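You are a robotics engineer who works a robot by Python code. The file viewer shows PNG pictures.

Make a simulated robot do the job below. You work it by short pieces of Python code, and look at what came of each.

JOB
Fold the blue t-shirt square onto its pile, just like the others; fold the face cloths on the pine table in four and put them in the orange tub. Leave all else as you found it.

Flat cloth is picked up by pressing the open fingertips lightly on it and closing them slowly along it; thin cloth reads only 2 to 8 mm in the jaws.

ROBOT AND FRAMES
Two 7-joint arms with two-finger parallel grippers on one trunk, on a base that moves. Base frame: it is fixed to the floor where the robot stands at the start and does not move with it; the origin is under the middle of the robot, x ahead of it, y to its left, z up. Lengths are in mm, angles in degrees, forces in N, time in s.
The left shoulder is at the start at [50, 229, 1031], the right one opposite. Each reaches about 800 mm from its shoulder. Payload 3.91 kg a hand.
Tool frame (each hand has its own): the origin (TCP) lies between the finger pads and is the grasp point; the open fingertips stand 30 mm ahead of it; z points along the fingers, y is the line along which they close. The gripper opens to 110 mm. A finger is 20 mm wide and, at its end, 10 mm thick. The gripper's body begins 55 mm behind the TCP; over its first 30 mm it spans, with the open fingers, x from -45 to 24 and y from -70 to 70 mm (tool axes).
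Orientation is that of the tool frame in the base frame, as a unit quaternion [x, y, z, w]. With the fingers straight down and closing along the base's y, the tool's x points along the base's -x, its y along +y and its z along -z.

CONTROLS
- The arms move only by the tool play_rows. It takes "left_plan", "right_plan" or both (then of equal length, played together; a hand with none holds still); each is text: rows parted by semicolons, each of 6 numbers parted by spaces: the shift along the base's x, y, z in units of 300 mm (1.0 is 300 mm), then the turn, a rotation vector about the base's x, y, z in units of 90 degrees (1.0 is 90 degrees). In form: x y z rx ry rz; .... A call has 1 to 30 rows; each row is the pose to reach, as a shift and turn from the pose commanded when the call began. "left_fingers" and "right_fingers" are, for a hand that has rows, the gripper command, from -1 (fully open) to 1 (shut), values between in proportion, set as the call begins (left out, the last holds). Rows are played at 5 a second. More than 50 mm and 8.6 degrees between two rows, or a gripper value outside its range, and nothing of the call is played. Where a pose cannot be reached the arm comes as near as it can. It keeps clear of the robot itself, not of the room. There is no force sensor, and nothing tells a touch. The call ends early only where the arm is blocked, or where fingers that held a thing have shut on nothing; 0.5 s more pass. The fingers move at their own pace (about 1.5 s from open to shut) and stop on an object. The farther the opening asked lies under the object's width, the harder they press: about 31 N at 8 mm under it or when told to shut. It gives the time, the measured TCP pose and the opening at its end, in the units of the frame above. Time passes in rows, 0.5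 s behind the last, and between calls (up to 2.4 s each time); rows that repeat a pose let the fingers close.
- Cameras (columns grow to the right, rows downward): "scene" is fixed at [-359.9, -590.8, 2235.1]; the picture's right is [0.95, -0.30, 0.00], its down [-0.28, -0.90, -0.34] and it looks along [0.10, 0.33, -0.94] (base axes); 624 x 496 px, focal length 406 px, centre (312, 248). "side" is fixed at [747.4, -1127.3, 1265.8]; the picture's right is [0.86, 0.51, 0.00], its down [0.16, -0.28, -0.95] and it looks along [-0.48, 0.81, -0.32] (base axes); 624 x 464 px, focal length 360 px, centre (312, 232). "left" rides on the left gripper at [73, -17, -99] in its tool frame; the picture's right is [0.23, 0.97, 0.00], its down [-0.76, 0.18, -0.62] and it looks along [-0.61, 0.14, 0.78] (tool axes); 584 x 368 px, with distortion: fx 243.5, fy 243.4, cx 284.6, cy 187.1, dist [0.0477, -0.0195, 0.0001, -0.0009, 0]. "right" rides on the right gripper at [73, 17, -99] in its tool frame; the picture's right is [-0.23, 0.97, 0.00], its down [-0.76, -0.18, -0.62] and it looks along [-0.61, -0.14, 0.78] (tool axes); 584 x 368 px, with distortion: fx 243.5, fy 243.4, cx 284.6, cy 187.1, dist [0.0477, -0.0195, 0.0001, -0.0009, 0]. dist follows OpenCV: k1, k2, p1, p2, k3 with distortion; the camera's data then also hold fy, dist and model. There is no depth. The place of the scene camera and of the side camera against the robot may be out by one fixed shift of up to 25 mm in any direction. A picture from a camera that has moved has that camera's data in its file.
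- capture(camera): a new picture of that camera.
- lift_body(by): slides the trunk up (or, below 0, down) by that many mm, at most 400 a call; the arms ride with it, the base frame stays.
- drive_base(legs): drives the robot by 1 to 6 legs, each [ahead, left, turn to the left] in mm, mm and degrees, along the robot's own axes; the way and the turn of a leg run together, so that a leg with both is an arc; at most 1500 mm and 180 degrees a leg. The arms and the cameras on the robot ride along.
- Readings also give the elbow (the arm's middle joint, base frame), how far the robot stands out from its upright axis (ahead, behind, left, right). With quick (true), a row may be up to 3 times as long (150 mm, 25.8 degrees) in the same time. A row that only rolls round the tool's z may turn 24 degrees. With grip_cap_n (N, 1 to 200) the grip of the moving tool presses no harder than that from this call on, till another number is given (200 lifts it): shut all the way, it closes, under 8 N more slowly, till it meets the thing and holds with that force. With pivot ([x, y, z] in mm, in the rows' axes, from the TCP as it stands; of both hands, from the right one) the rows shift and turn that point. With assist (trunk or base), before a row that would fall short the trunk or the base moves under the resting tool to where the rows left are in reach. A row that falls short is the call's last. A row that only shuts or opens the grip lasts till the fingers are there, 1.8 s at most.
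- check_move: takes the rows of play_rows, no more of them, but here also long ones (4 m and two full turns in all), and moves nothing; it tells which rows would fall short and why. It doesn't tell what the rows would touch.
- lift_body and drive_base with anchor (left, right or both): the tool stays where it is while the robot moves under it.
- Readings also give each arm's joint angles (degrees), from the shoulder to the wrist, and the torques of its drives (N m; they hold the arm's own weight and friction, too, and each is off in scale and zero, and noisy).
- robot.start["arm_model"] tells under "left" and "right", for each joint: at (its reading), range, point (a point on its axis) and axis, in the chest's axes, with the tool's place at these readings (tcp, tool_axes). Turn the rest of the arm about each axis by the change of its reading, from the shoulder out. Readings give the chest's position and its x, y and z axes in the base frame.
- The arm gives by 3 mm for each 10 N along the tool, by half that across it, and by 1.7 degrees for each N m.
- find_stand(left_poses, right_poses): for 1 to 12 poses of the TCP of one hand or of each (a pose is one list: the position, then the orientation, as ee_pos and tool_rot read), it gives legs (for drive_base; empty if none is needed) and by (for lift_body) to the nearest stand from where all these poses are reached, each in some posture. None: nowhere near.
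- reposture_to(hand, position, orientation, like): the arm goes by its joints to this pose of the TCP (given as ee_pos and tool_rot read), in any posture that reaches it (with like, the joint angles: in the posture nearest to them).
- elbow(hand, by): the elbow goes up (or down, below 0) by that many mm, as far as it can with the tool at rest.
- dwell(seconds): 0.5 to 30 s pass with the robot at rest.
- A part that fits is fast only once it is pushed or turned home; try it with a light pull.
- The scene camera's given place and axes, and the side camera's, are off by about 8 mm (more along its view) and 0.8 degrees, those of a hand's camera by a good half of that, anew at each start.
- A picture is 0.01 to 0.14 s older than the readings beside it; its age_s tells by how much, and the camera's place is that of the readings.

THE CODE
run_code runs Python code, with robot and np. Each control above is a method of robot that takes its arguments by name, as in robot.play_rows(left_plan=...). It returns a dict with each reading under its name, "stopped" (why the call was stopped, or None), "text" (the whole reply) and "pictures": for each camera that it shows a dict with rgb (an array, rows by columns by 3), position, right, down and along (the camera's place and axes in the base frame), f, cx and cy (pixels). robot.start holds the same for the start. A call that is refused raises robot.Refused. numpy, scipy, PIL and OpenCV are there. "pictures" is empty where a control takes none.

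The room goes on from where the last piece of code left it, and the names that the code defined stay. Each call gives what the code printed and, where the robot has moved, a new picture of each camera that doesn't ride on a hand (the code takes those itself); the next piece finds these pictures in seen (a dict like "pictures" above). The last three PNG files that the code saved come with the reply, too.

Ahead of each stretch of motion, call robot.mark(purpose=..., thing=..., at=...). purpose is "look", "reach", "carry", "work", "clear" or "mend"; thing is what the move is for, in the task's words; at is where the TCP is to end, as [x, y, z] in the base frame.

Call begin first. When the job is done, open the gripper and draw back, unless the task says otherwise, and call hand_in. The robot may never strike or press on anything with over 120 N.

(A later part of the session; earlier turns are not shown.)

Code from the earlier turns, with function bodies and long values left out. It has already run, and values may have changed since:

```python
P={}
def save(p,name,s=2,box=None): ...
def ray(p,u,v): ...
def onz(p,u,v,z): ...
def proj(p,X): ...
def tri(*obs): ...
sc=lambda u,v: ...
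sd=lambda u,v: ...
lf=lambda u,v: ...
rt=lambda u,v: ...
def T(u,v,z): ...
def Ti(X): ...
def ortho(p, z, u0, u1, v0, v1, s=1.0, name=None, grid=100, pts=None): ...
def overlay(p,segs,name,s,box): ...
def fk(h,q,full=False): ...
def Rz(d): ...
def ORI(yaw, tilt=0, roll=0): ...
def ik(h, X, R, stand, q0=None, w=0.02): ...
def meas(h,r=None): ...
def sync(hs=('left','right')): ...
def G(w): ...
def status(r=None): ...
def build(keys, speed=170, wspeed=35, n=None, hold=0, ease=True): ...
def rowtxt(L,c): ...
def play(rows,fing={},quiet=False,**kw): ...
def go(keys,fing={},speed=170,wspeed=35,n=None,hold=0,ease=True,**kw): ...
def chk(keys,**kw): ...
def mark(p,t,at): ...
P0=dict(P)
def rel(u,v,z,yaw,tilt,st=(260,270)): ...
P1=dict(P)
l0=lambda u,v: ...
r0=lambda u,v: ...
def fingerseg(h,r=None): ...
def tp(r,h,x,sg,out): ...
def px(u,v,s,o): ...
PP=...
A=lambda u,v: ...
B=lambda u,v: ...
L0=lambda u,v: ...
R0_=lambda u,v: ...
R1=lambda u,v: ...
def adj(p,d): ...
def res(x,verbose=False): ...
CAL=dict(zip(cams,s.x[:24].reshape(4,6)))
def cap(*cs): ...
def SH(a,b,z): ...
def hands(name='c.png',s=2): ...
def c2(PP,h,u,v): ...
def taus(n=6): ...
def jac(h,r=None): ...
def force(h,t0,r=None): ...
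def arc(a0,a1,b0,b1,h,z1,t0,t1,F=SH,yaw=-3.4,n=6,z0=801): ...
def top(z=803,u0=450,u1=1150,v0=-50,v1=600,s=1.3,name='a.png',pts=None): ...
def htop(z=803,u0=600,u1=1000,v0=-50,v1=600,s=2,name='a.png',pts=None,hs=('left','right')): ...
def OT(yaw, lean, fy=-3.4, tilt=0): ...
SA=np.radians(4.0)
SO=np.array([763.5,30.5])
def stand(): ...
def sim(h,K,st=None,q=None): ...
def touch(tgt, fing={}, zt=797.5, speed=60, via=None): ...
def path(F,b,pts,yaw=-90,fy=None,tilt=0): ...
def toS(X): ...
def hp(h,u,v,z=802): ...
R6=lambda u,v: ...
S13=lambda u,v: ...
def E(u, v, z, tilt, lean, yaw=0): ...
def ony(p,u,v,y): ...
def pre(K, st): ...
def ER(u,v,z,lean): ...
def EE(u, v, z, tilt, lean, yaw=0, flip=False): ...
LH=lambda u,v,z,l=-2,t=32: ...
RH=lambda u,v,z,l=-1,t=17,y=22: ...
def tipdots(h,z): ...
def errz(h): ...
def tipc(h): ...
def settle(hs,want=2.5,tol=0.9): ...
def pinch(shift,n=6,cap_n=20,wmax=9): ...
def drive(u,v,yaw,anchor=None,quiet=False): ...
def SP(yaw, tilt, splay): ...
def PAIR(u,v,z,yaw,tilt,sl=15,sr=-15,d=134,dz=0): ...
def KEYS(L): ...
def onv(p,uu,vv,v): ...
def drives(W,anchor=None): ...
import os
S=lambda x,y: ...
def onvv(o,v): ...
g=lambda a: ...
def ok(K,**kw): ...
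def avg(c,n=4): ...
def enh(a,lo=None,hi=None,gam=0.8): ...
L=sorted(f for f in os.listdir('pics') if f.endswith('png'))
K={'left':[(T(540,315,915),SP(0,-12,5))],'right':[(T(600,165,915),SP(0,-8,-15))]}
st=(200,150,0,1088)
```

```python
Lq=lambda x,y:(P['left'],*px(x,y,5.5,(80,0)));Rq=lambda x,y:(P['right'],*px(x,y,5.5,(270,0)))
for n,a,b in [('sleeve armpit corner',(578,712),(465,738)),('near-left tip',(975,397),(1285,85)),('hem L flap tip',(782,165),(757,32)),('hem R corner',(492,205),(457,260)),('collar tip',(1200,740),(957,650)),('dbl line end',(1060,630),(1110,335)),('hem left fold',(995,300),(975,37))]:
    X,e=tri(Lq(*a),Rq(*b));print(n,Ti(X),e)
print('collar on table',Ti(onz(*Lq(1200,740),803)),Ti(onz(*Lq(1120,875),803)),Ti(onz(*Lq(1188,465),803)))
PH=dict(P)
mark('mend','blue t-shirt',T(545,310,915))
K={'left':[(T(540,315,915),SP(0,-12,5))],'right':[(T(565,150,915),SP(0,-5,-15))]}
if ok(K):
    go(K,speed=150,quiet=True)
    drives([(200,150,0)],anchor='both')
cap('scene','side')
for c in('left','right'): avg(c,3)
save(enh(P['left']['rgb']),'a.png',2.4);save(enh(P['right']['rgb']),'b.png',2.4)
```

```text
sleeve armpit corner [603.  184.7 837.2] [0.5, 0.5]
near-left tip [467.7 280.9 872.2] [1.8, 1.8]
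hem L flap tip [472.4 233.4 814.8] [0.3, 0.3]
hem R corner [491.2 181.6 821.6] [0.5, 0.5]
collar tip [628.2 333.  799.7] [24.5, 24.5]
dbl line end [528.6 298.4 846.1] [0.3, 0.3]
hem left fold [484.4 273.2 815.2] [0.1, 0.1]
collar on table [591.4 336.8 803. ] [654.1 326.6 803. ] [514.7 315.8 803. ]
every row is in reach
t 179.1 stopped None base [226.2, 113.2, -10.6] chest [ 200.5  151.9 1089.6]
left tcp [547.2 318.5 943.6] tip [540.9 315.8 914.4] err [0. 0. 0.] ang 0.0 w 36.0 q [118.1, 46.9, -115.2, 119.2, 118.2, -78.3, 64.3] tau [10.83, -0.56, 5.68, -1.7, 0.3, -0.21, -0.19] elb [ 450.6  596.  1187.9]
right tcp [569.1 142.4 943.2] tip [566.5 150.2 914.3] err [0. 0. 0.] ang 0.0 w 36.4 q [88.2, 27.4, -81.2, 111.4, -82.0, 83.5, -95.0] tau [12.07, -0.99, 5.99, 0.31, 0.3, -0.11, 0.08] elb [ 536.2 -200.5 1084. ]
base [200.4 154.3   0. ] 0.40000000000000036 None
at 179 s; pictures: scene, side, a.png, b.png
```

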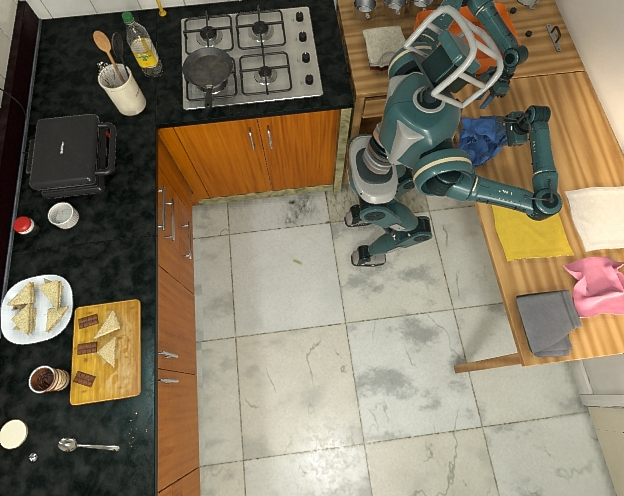

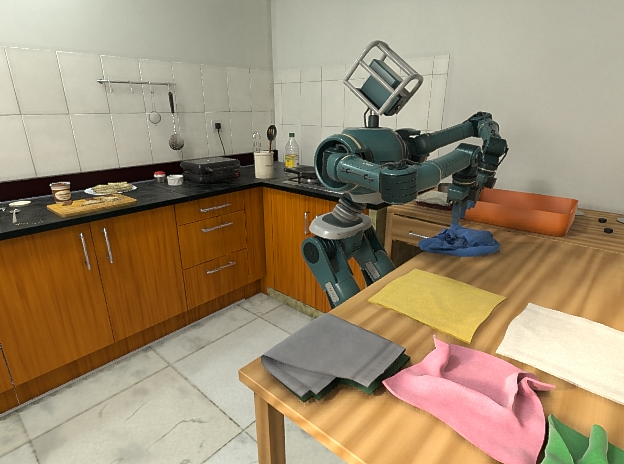

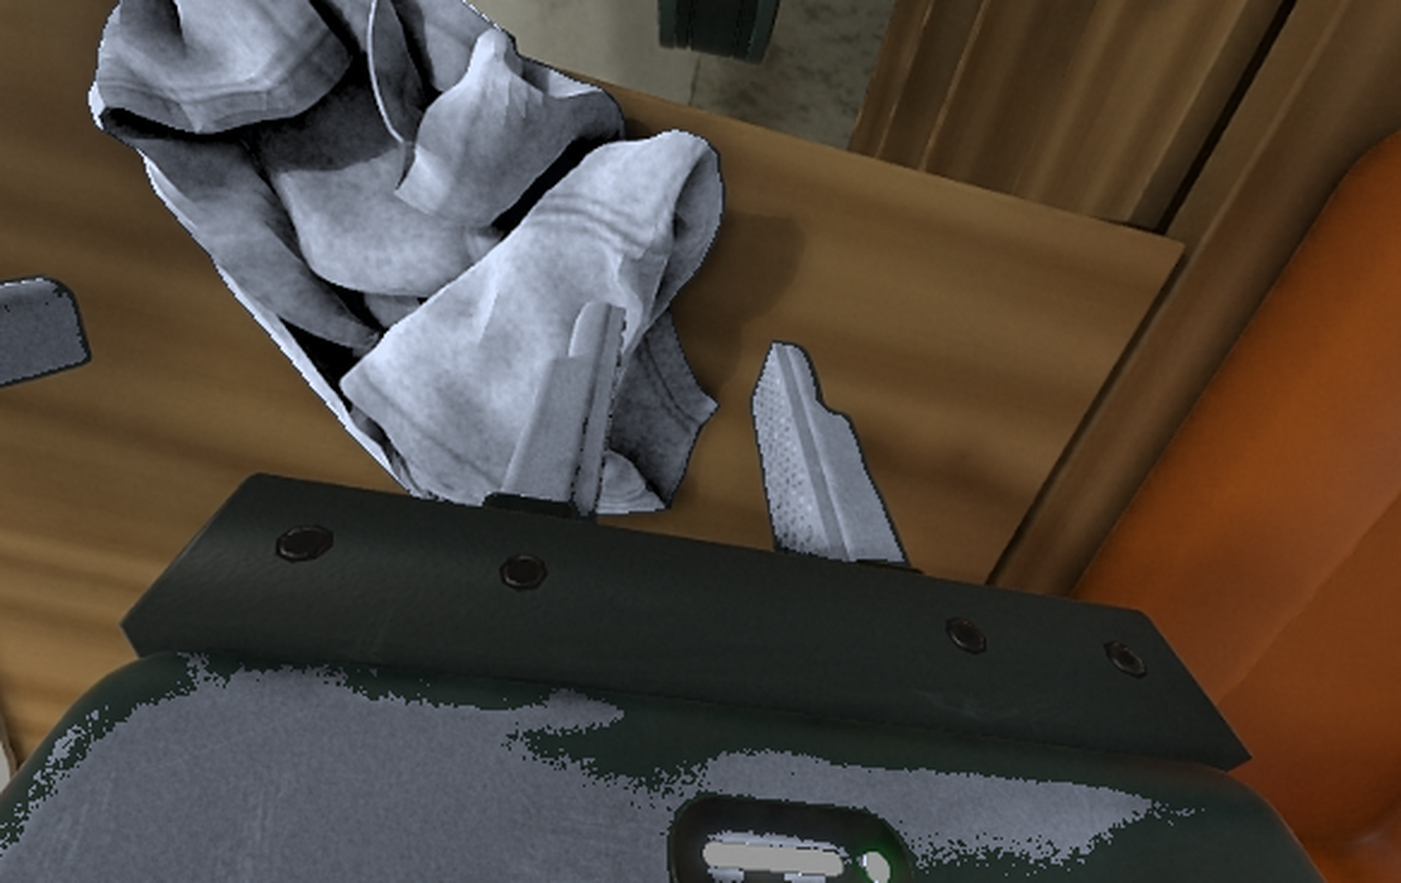

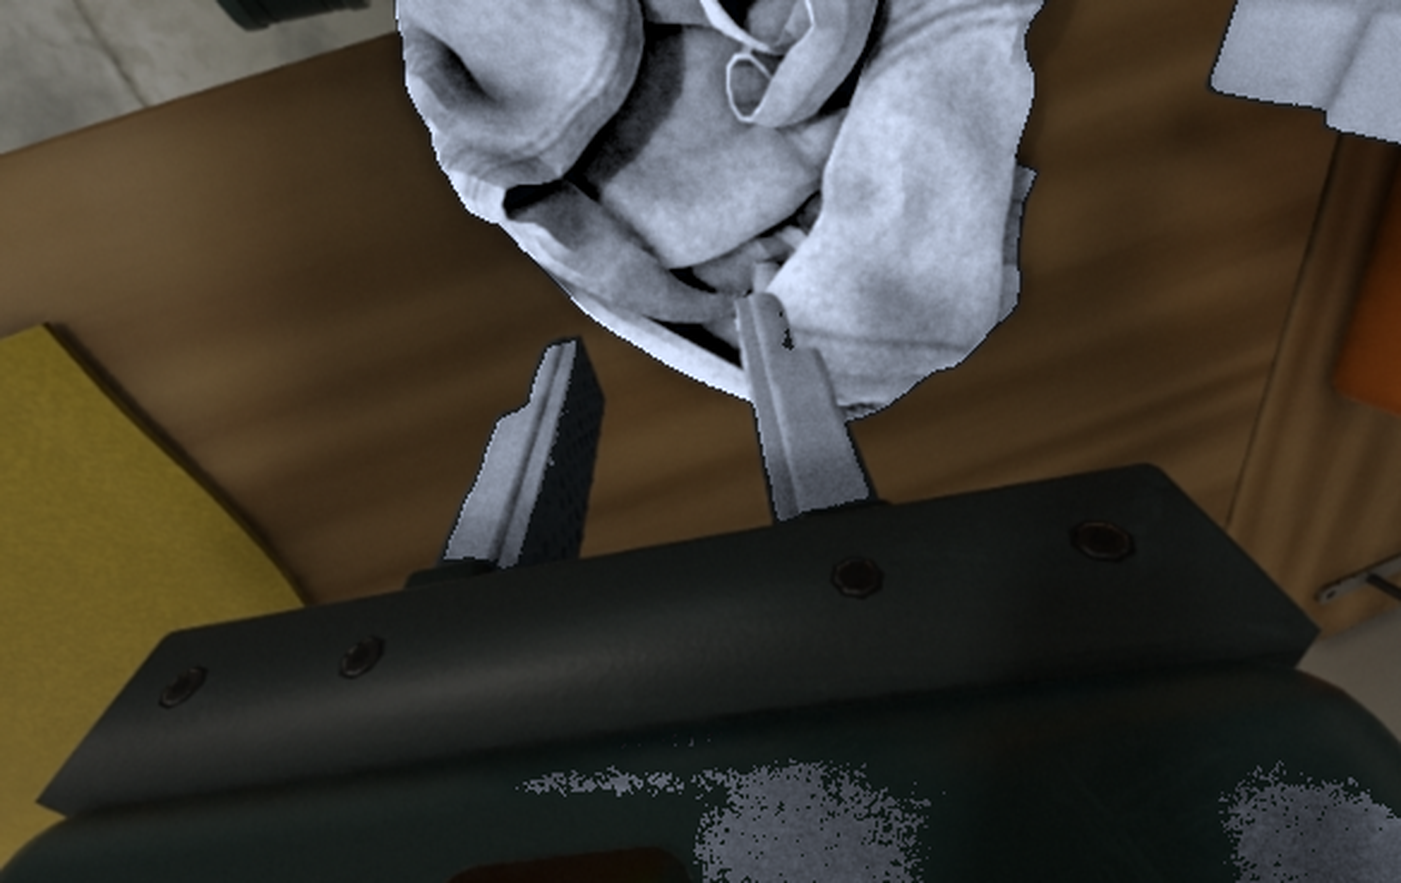

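```python
save(enh(P['left']['rgb']),'a.png',6,(190,30,330,225))
ortho(P['left'],803,480,720,230,400,5,'b.png',20)
save(enh(PH['left']['rgb']),'c.png',10,(215,55,310,170))
A=lambda x,y:(P['left'],*px(x,y,2.4,(0,0)));B=lambda x,y:(PH['left'],*px(x,y,2.4,(0,0)));C=lambda x,y:(PH['right'],*px(x,y,2.4,(0,0)));D=lambda x,y:(P['right'],*px(x,y,2.4,(0,0)))
for n,o in [('collar tip',(A(717,405),B(717,323),D(1035,172))),('r fold',(A(668,508),B(683,382),D(1018,300))),('apex',(A(680,131),B(620,174),C(1195,35))),('cuff corner',(A(341,385),B(445,312),C(853,322))),('armhole top',(A(625,262),B(655,273),C(1120,150)))]:
    X,e=tri(*o);print(n,Ti(X),e)
```

```text
collar tip [591.8 338.6 803. ] [1.1, 1.2, 0.3]
r fold [646.9 329.1 809.6] [2.1, 1.5, 1.2]
apex [483.3 290.1 852.9] [10.5, 12.1, 5.1]
cuff corner [609.3 185.6 834.1] [2.9, 2.7, 2.7]
armhole top [531.7 294.  843.6] [6.0, 4.4, 1.9]
at 179 s; pictures: a.png, b.png, c.png
```

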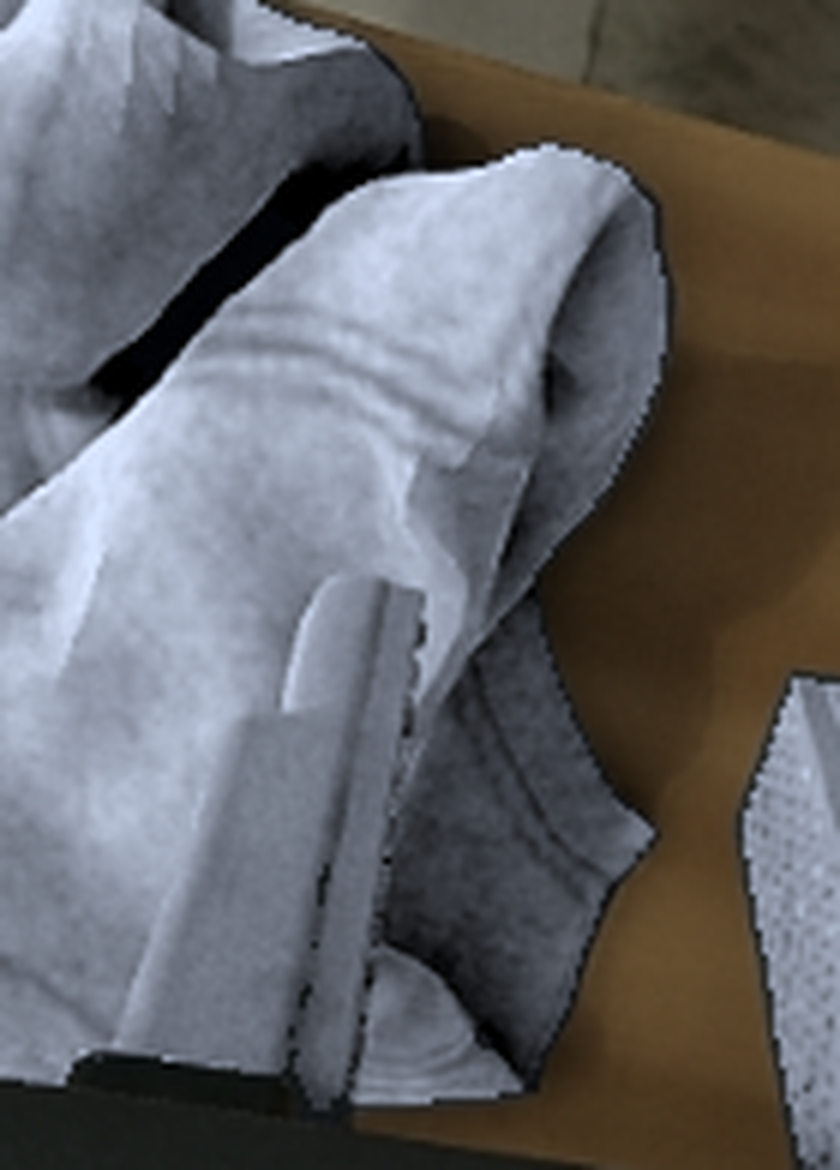

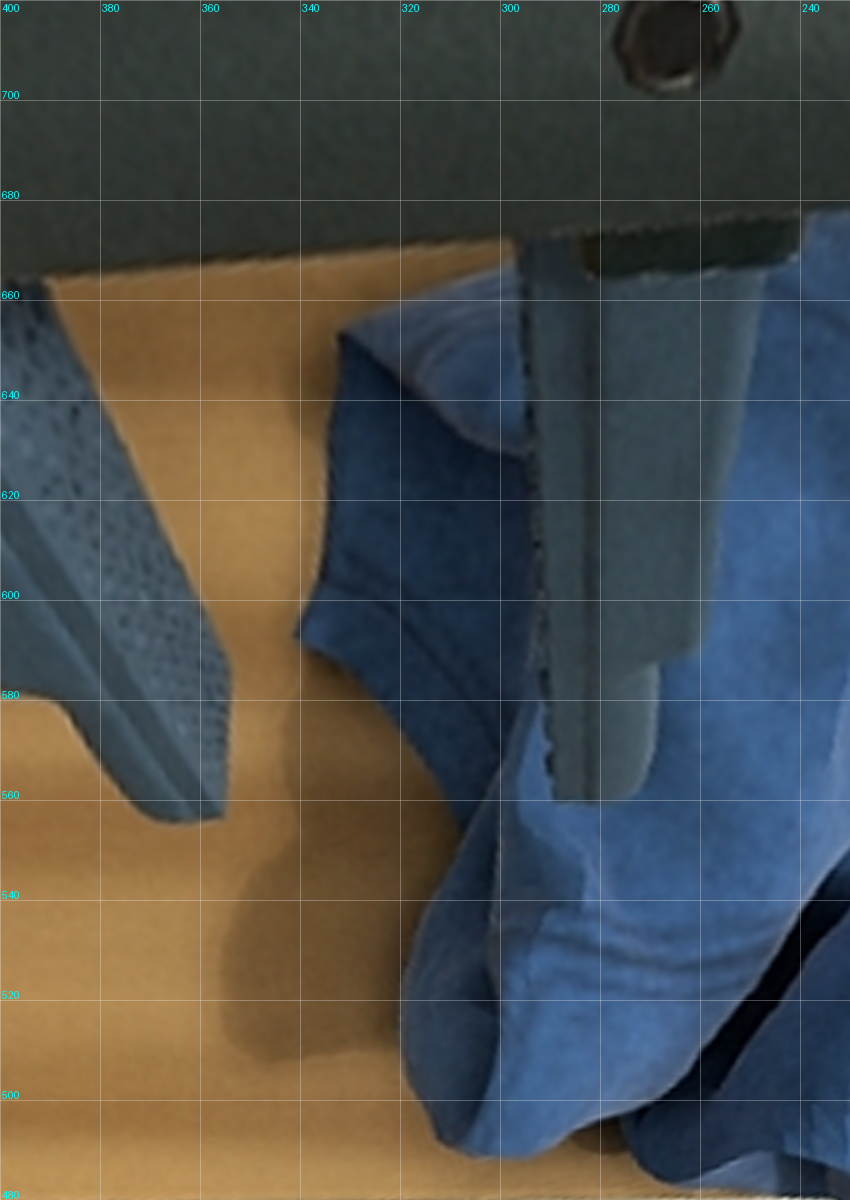

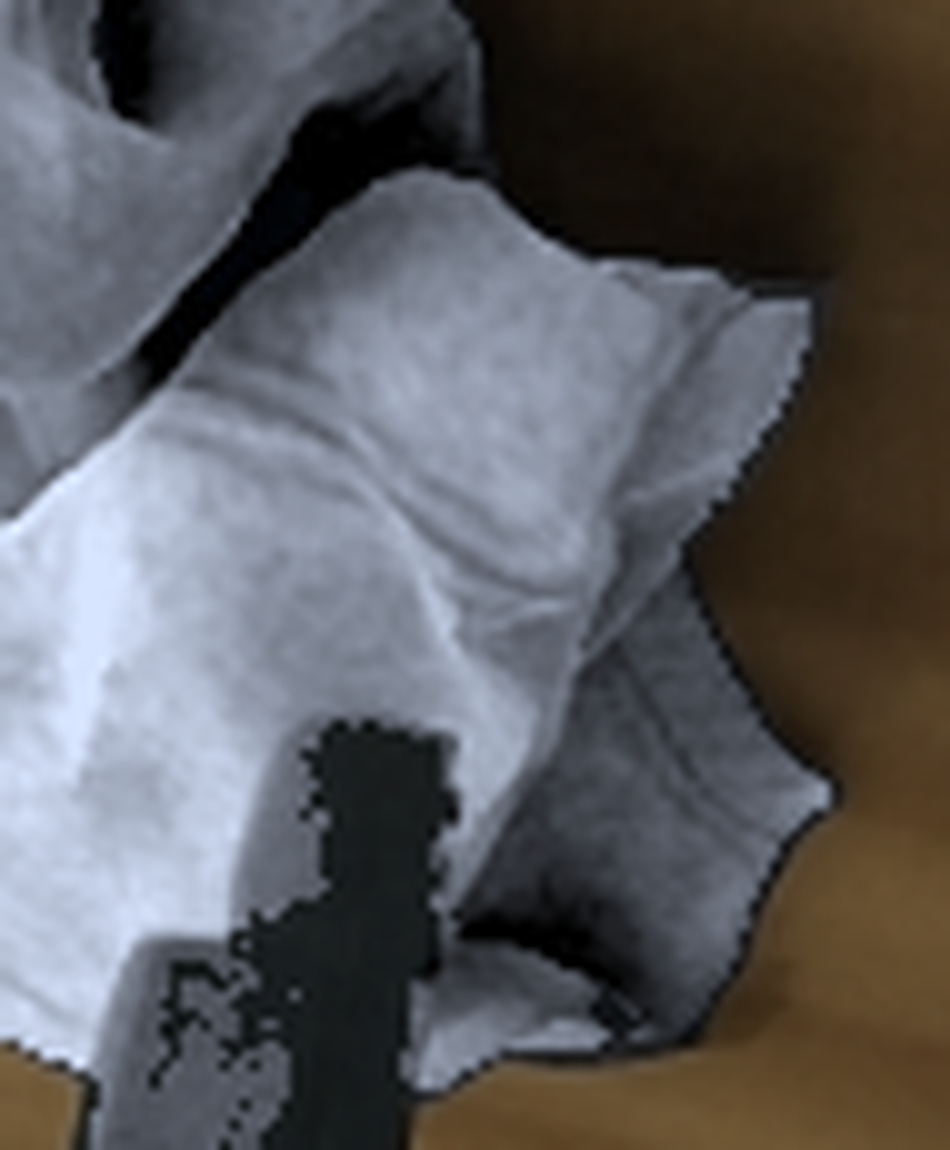

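```python
X,e=tri(A(690,135),(PH['side'],*px(490,208,9,(400,200))));print(Ti(X),e)
X,e=tri(A(700,150),C(1205,45));print(Ti(X),e)
X,e=tri(A(720,185),B(710,203));print(Ti(X),e)
print([Ti(onz(*D(*q),830)) for q in [(1000,310),(965,360),(1005,200)]])
KL=[(T(512,298,890),SP(-70,8,-4)),(T(500,294,842),SP(-90,15,-8))]
KR=[(T(625,290,880),SP(-70,-12,0)),(T(641,323,803),SP(-90,-12,3))]
sim('left',KL);sim('right',KR)
ok({'left':KL,'right':KR})
```

```text
[495.9 302.9 854.2] [5.4, 5.4]
[492.1 306.2 846.7] [2.0, 2.0]
[502.3 315.1 821.1] [0.3, 0.3]
[array([635.6, 304.3, 830. ]), array([654.1, 287.8, 830. ]), array([589.1, 304.5, 830. ])]
left [512. 298. 890.] [ 117.   50. -114.  140.   93.  -69.   17.] 0.0 0.0 [ 439.5  609.3 1180. ]
left [500. 294. 842.] [ 106.   57. -116.  142.   79.  -60.   -4.] 6.0 1.6 [ 424.5  634.3 1129.9]
right [625. 290. 880.] [ 89.  -2. -88.  76. -85.  82. -32.] 0.0 0.0 [ 560.8  -42.7 1085.1]
right [641. 323. 803.] [ 82.  -9. -93.  64. -90.  74. -17.] 0.0 0.0 [ 551.    -4.3 1045.9]
every row is in reach
at 179 s; pictures: scene, side
```

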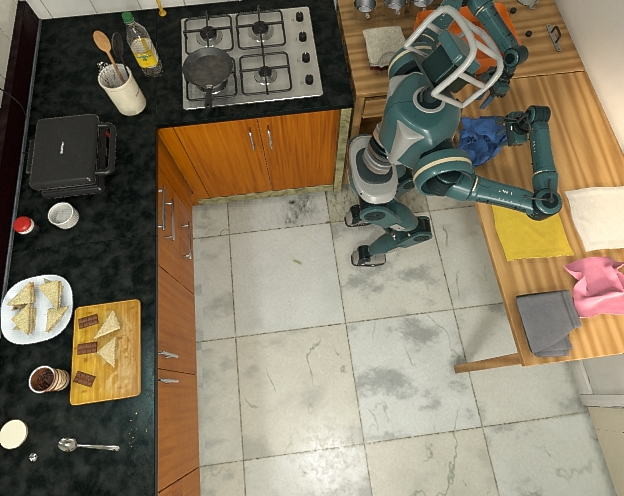

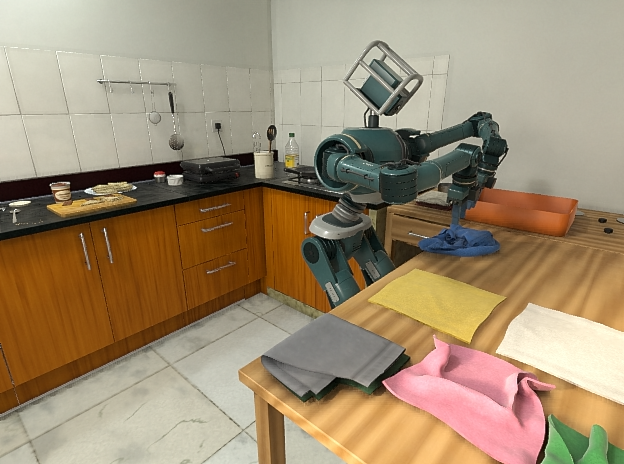

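```python
RL=SP(-90,15,-4);RR=SP(-90,-7,6)
KL=[(T(512,305,895),SP(-70,8,-2)),(T(500,298,862),RL)]
KR=[(T(630,295,885),SP(-70,-8,3)),(T(641,324,835),RR)]
K={'left':KL,'right':KR}
if ok({'left':KL+[(T(500,300,828),RL)],'right':KR+[(T(641,324,800),RR)]}):
    mark('mend','blue t-shirt',T(641,324,800))
    go(K,{'left':46,'right':42},speed=150,wspeed=42)
cap('scene','side','left','right');hands('h.png');save(P['side'],'d.png',9,(400,190,520,280))
htop(805,440,720,220,400,3,'a.png',tipdots('left',0)+tipdots('right',0))
```

```text
every row is in reach
t 182.4 stopped None base [226.1, 113.2, -10.6] chest [ 200.   152.2 1088.9]
left tcp [497.8 305.4 891. ] tip [500.  297.7 862.1] err [-0.1 -0.4  0.1] ang 0.4 w 45.9 q [108.2, 59.6, -113.3, 142.0, 87.8, -62.9, -8.5] tau [8.17, -1.32, 4.89, -0.55, 0.07, 0.05, -0.16] elb [ 414.5  639.9 1134.7]
right tcp [643.9 320.4 864.9] tip [640.9 324.1 835.3] err [-0.2  0.1  0.3] ang 0.3 w 42.2 q [86.5, -14.5, -92.5, 55.8, -84.0, 82.1, -20.2] tau [13.87, -1.59, 4.44, 0.76, 0.21, -0.07, -0.01] elb [ 544.9   21.4 1069.9]
at 182 s; pictures: scene, side, h.png, d.png, a.png
```

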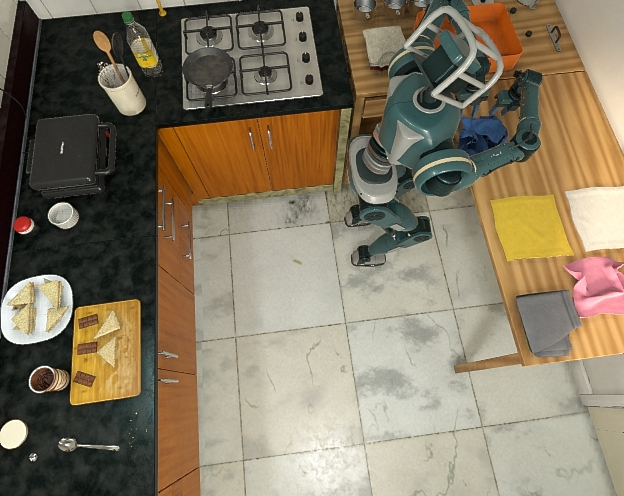

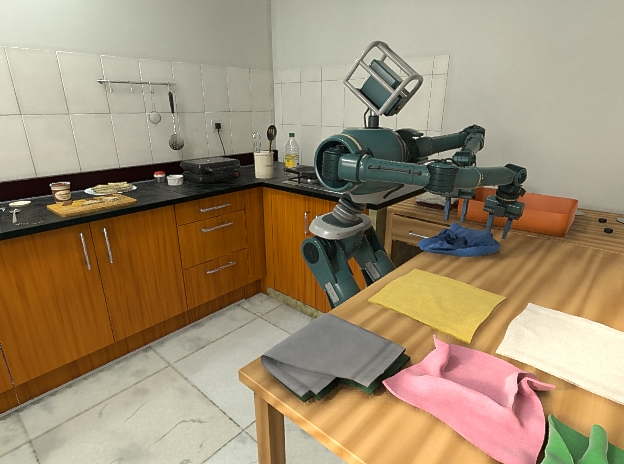

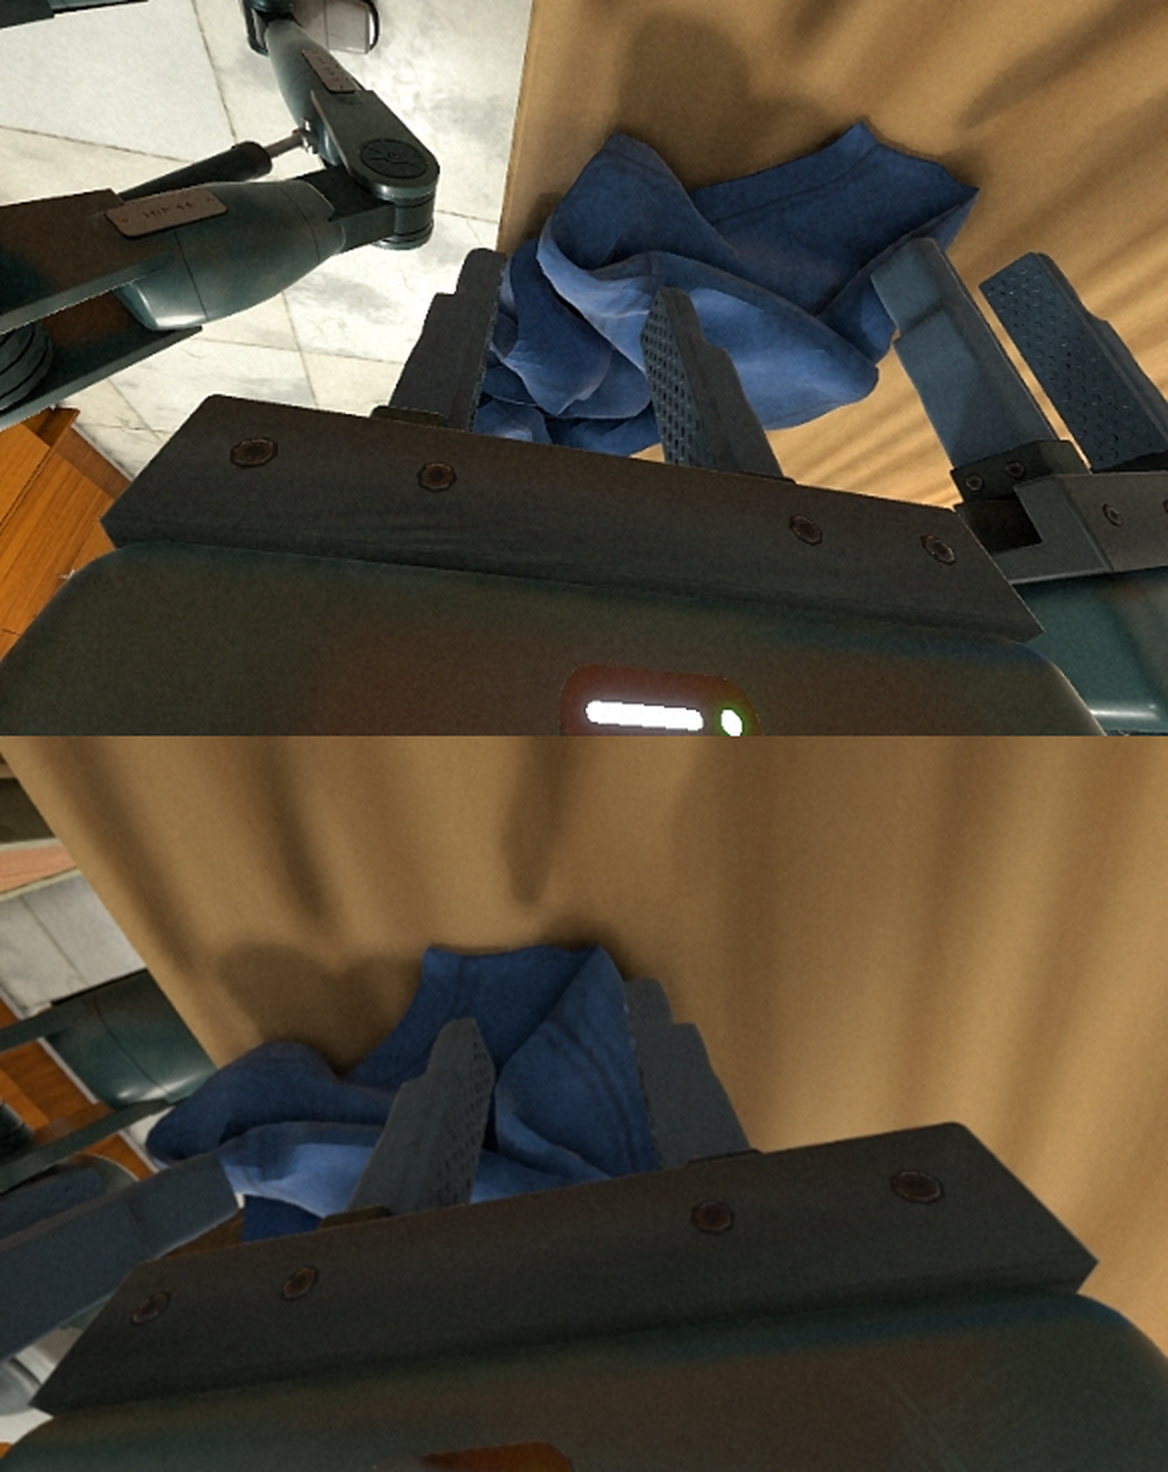

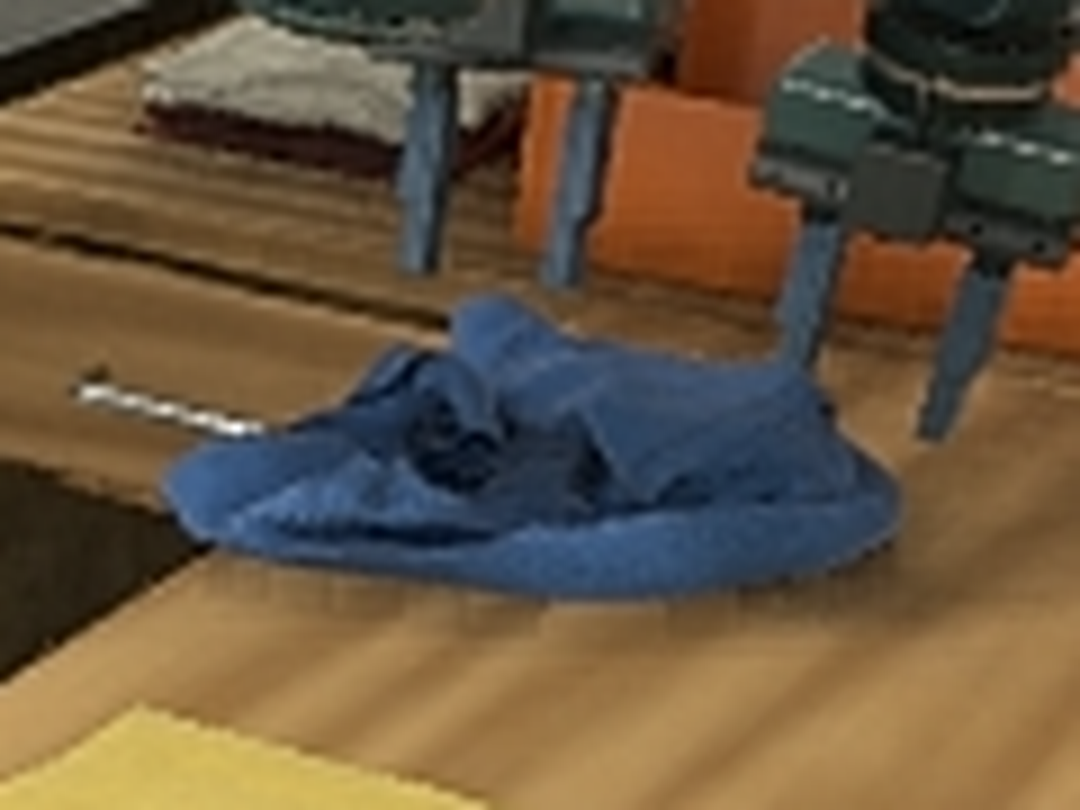

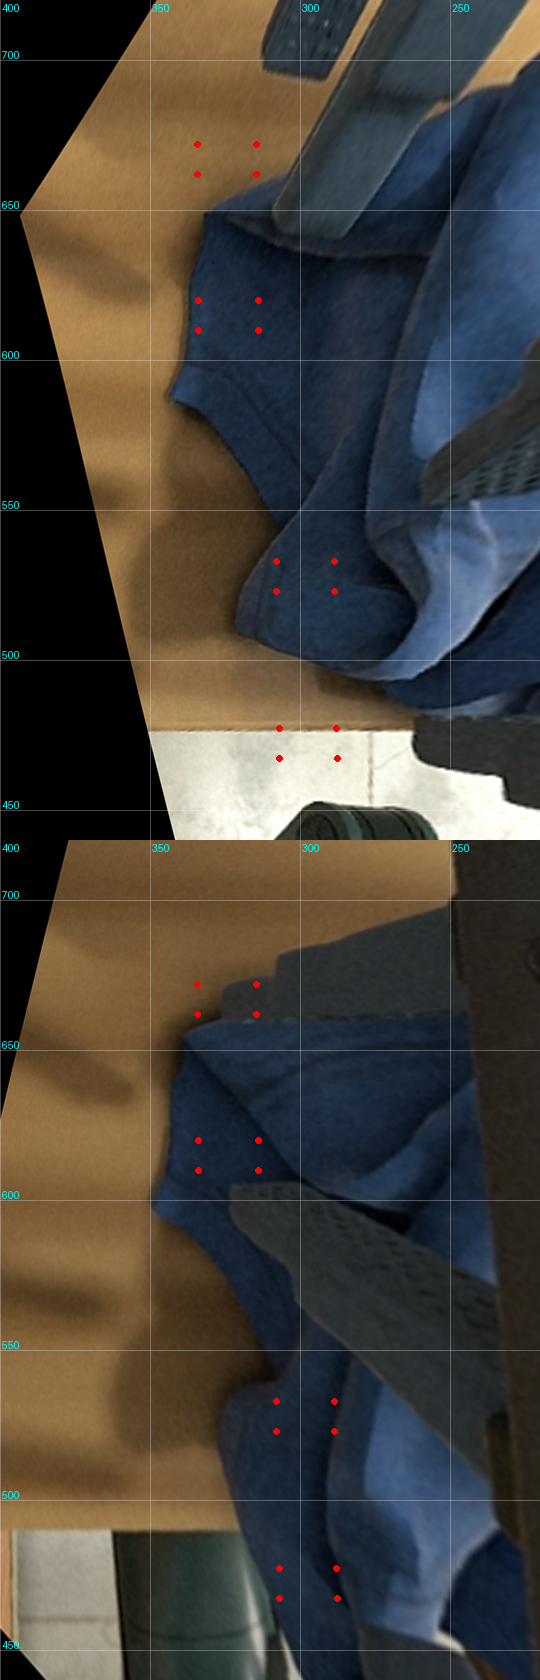

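```python
go({'left':[(T(500,301,829),RL)],'right':[(T(642,325,799),RR)]},speed=70)
settle(['right'],2.2)
pinch({'left':T(3,0,0),'right':T(-8,0,0)},n=6,cap_n=30)
status()
cap('scene','side','left','right');hands('h.png')
```

```text
t 183.7 stopped None base [226.1, 113.2, -10.6] chest [ 199.7  151.8 1089.7]
left tcp [497.2 308.2 857.7] tip [499.5 300.6 828.8] err [-0.7 -0.5 -0.2] ang 0.3 w 45.9 q [104.0, 59.1, -117.8, 141.2, 79.9, -59.3, -7.4] tau [7.61, -0.11, 4.55, 0.28, -0.06, 0.13, -0.21] elb [ 418.9  638.7 1123. ]
right tcp [644.9 321.6 832.2] tip [642.  325.2 802.6] err [-0.2  0.2  3.6] ang 0.5 w 42.2 q [83.2, -15.3, -94.7, 54.0, -85.9, 79.1, -21.5] tau [11.56, -2.35, 2.61, 1.18, 0.16, -0.15, 0.08] elb [ 542.2   25.1 1052.9]
press {'right': np.float64(2.2)}
w {'left': 3.4, 'right': 5.1} 185.7
t 185.7 stopped None base [226.1, 113.2, -10.6] chest [ 200.2  152.1 1089.5]
left tcp [500.8 308.2 858.3] tip [503.  300.5 829.4] err [-0.1 -0.5  0.4] ang 0.3 w 3.4 q [104.0, 58.9, -117.5, 140.6, 80.4, -59.3, -7.9] tau [7.61, -0.99, 4.96, -0.22, -0.04, 0.15, -0.18] elb [ 419.8  638.8 1123. ]
right tcp [637.5 321.5 830.6] tip [634.4 325.2 801. ] err [0.3 0.2 0.6] ang 0.3 w 5.1 q [83.1, -14.6, -94.9, 56.2, -86.0, 79.0, -19.8] tau [12.44, -1.87, 3.72, 1.41, 0.4, 0.04, 0.14] elb [ 543.7   21.9 1051.9]
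at 186 s; pictures: scene, side, h.png
```

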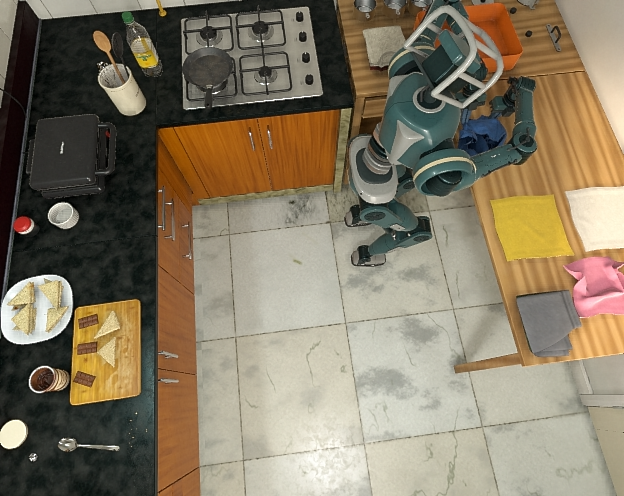

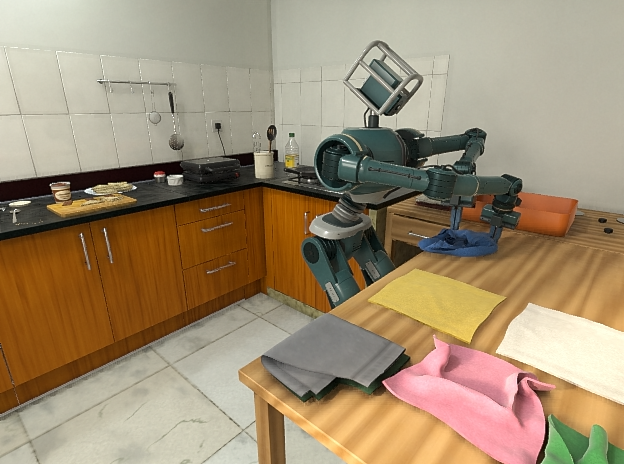

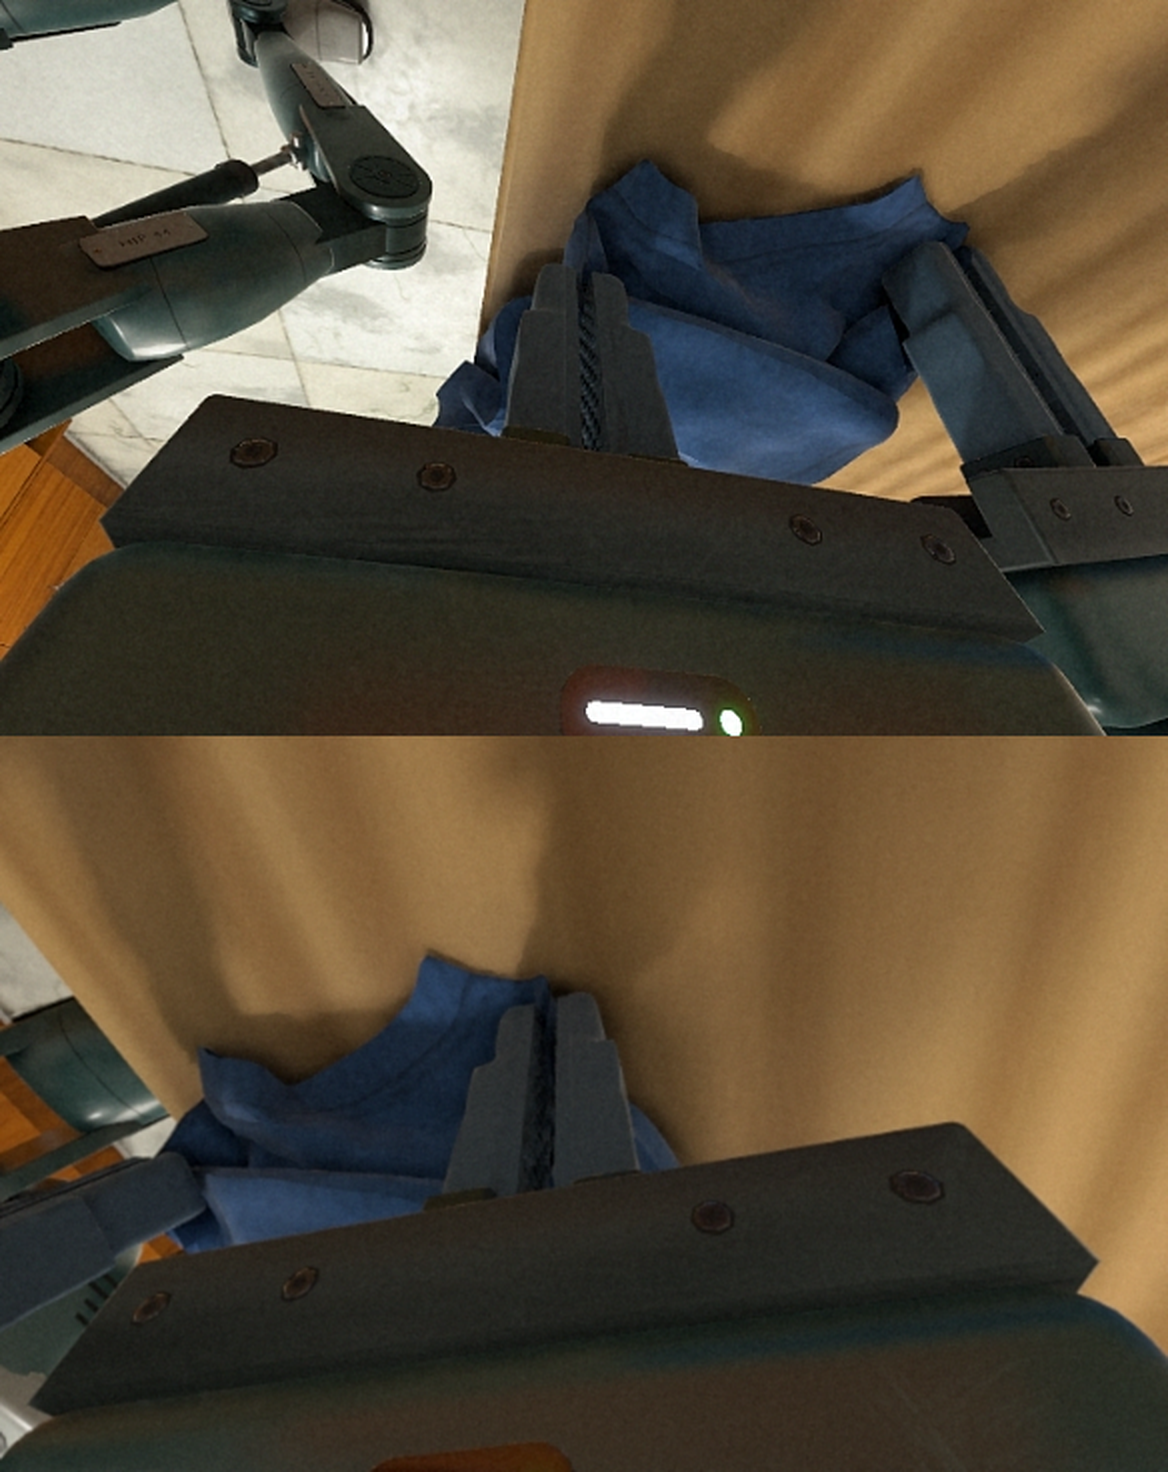

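```python
def PR(u,v,z,dr,d,yaw,tl,tr,sl,sr,dz=0):
    n=np.array([np.cos(np.radians(dr)),np.sin(np.radians(dr))])
    return {'left':(T(u+n[0]*d/2,v+n[1]*d/2,z+dz),SP(yaw,tl,sl)),'right':(T(u-n[0]*d/2,v-n[1]*d/2,z-dz),SP(yaw,tr,sr))}
L5=[PR(585,305,880,180,142,-98,12,-8,-6,8,10),PR(630,265,950,140,148,-135,5,-5,-14,14,8),PR(690,220,975,100,152,-172,0,0,-20,20),PR(740,208,950,90,155,-180,0,0,-22,22)]
K=KEYS(L5)
for h in K: sim(h,K[h])
if ok(K):
    mark('mend','blue t-shirt',T(740,208,950))
    go(K,speed=130,wspeed=36,grip_cap_n=200)
cap('scene','side','left','right');hands('h.png');save(P['side'],'d.png',6,(400,140,600,300));save(P['scene'],'s.png',6,(420,40,620,220))
```

```text
left [514. 305. 890.] [ 112.   59. -111.  139.   95.  -67.  -20.] 0.0 0.0 [ 412.9  638.  1150.3]
left [573.3 312.6 958. ] [ 116.   57. -102.  126.  106.  -75.  -67.] 0.0 0.0 [ 415.   632.5 1165.4]
left [676.8 294.8 975. ] [ 107.   46.  -95.   99.  112.  -77. -121.] 0.0 0.0 [ 467.2  592.9 1152.8]
left [740.  285.5 950. ] [ 100.   37.  -94.   79.  114.  -79. -139.] 0.0 0.0 [ 503.7  553.  1134. ]
right [656. 305. 870.] [ 89. -10. -90.  58. -81.  84. -15.] 0.0 0.0 [ 5.5300e+02 -9.0000e-01  1.0856e+03]
right [686.7 217.4 942. ] [ 96.   7. -86.  70. -74.  87.  18.] 0.0 0.0 [ 560.3  -91.4 1122.1]
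right [703.2 145.2 975. ] [ 99.  22. -86.  80. -71.  83.  51.] 0.0 0.0 [ 543.7 -172.8 1134.5]
right [740.  130.5 950. ] [ 96.  23. -87.  75. -73.  79.  52.] 0.0 0.0 [ 544.  -177.4 1119.9]
every row is in reach
t 190.8 stopped None base [226.1, 113.2, -10.6] chest [ 200.1  152.2 1089.3]
left tcp [739.6 296.4 977.5] tip [739.6 285.1 949.7] err [-0.4 -0.4 -0.3] ang 0.2 w 3.1 q [102.2, 36.7, -97.6, 79.2, 116.4, -77.3, -140.2] tau [14.25, -0.26, 6.59, -1.56, 0.32, 0.11, -0.26] elb [ 503.   552.  1141.9]
right tcp [738.6 119.4 978.5] tip [738.6 130.5 950.6] err [-1.4  0.2  0.7] ang 0.4 w 3.7 q [94.6, 22.7, -85.0, 75.2, -74.6, 80.2, 52.6] tau [16.21, -0.65, 5.69, 0.5, 0.32, -0.11, 0.16] elb [ 543.7 -176.4 1115.1]
at 191 s; pictures: scene, side, h.png, d.png, s.png
```

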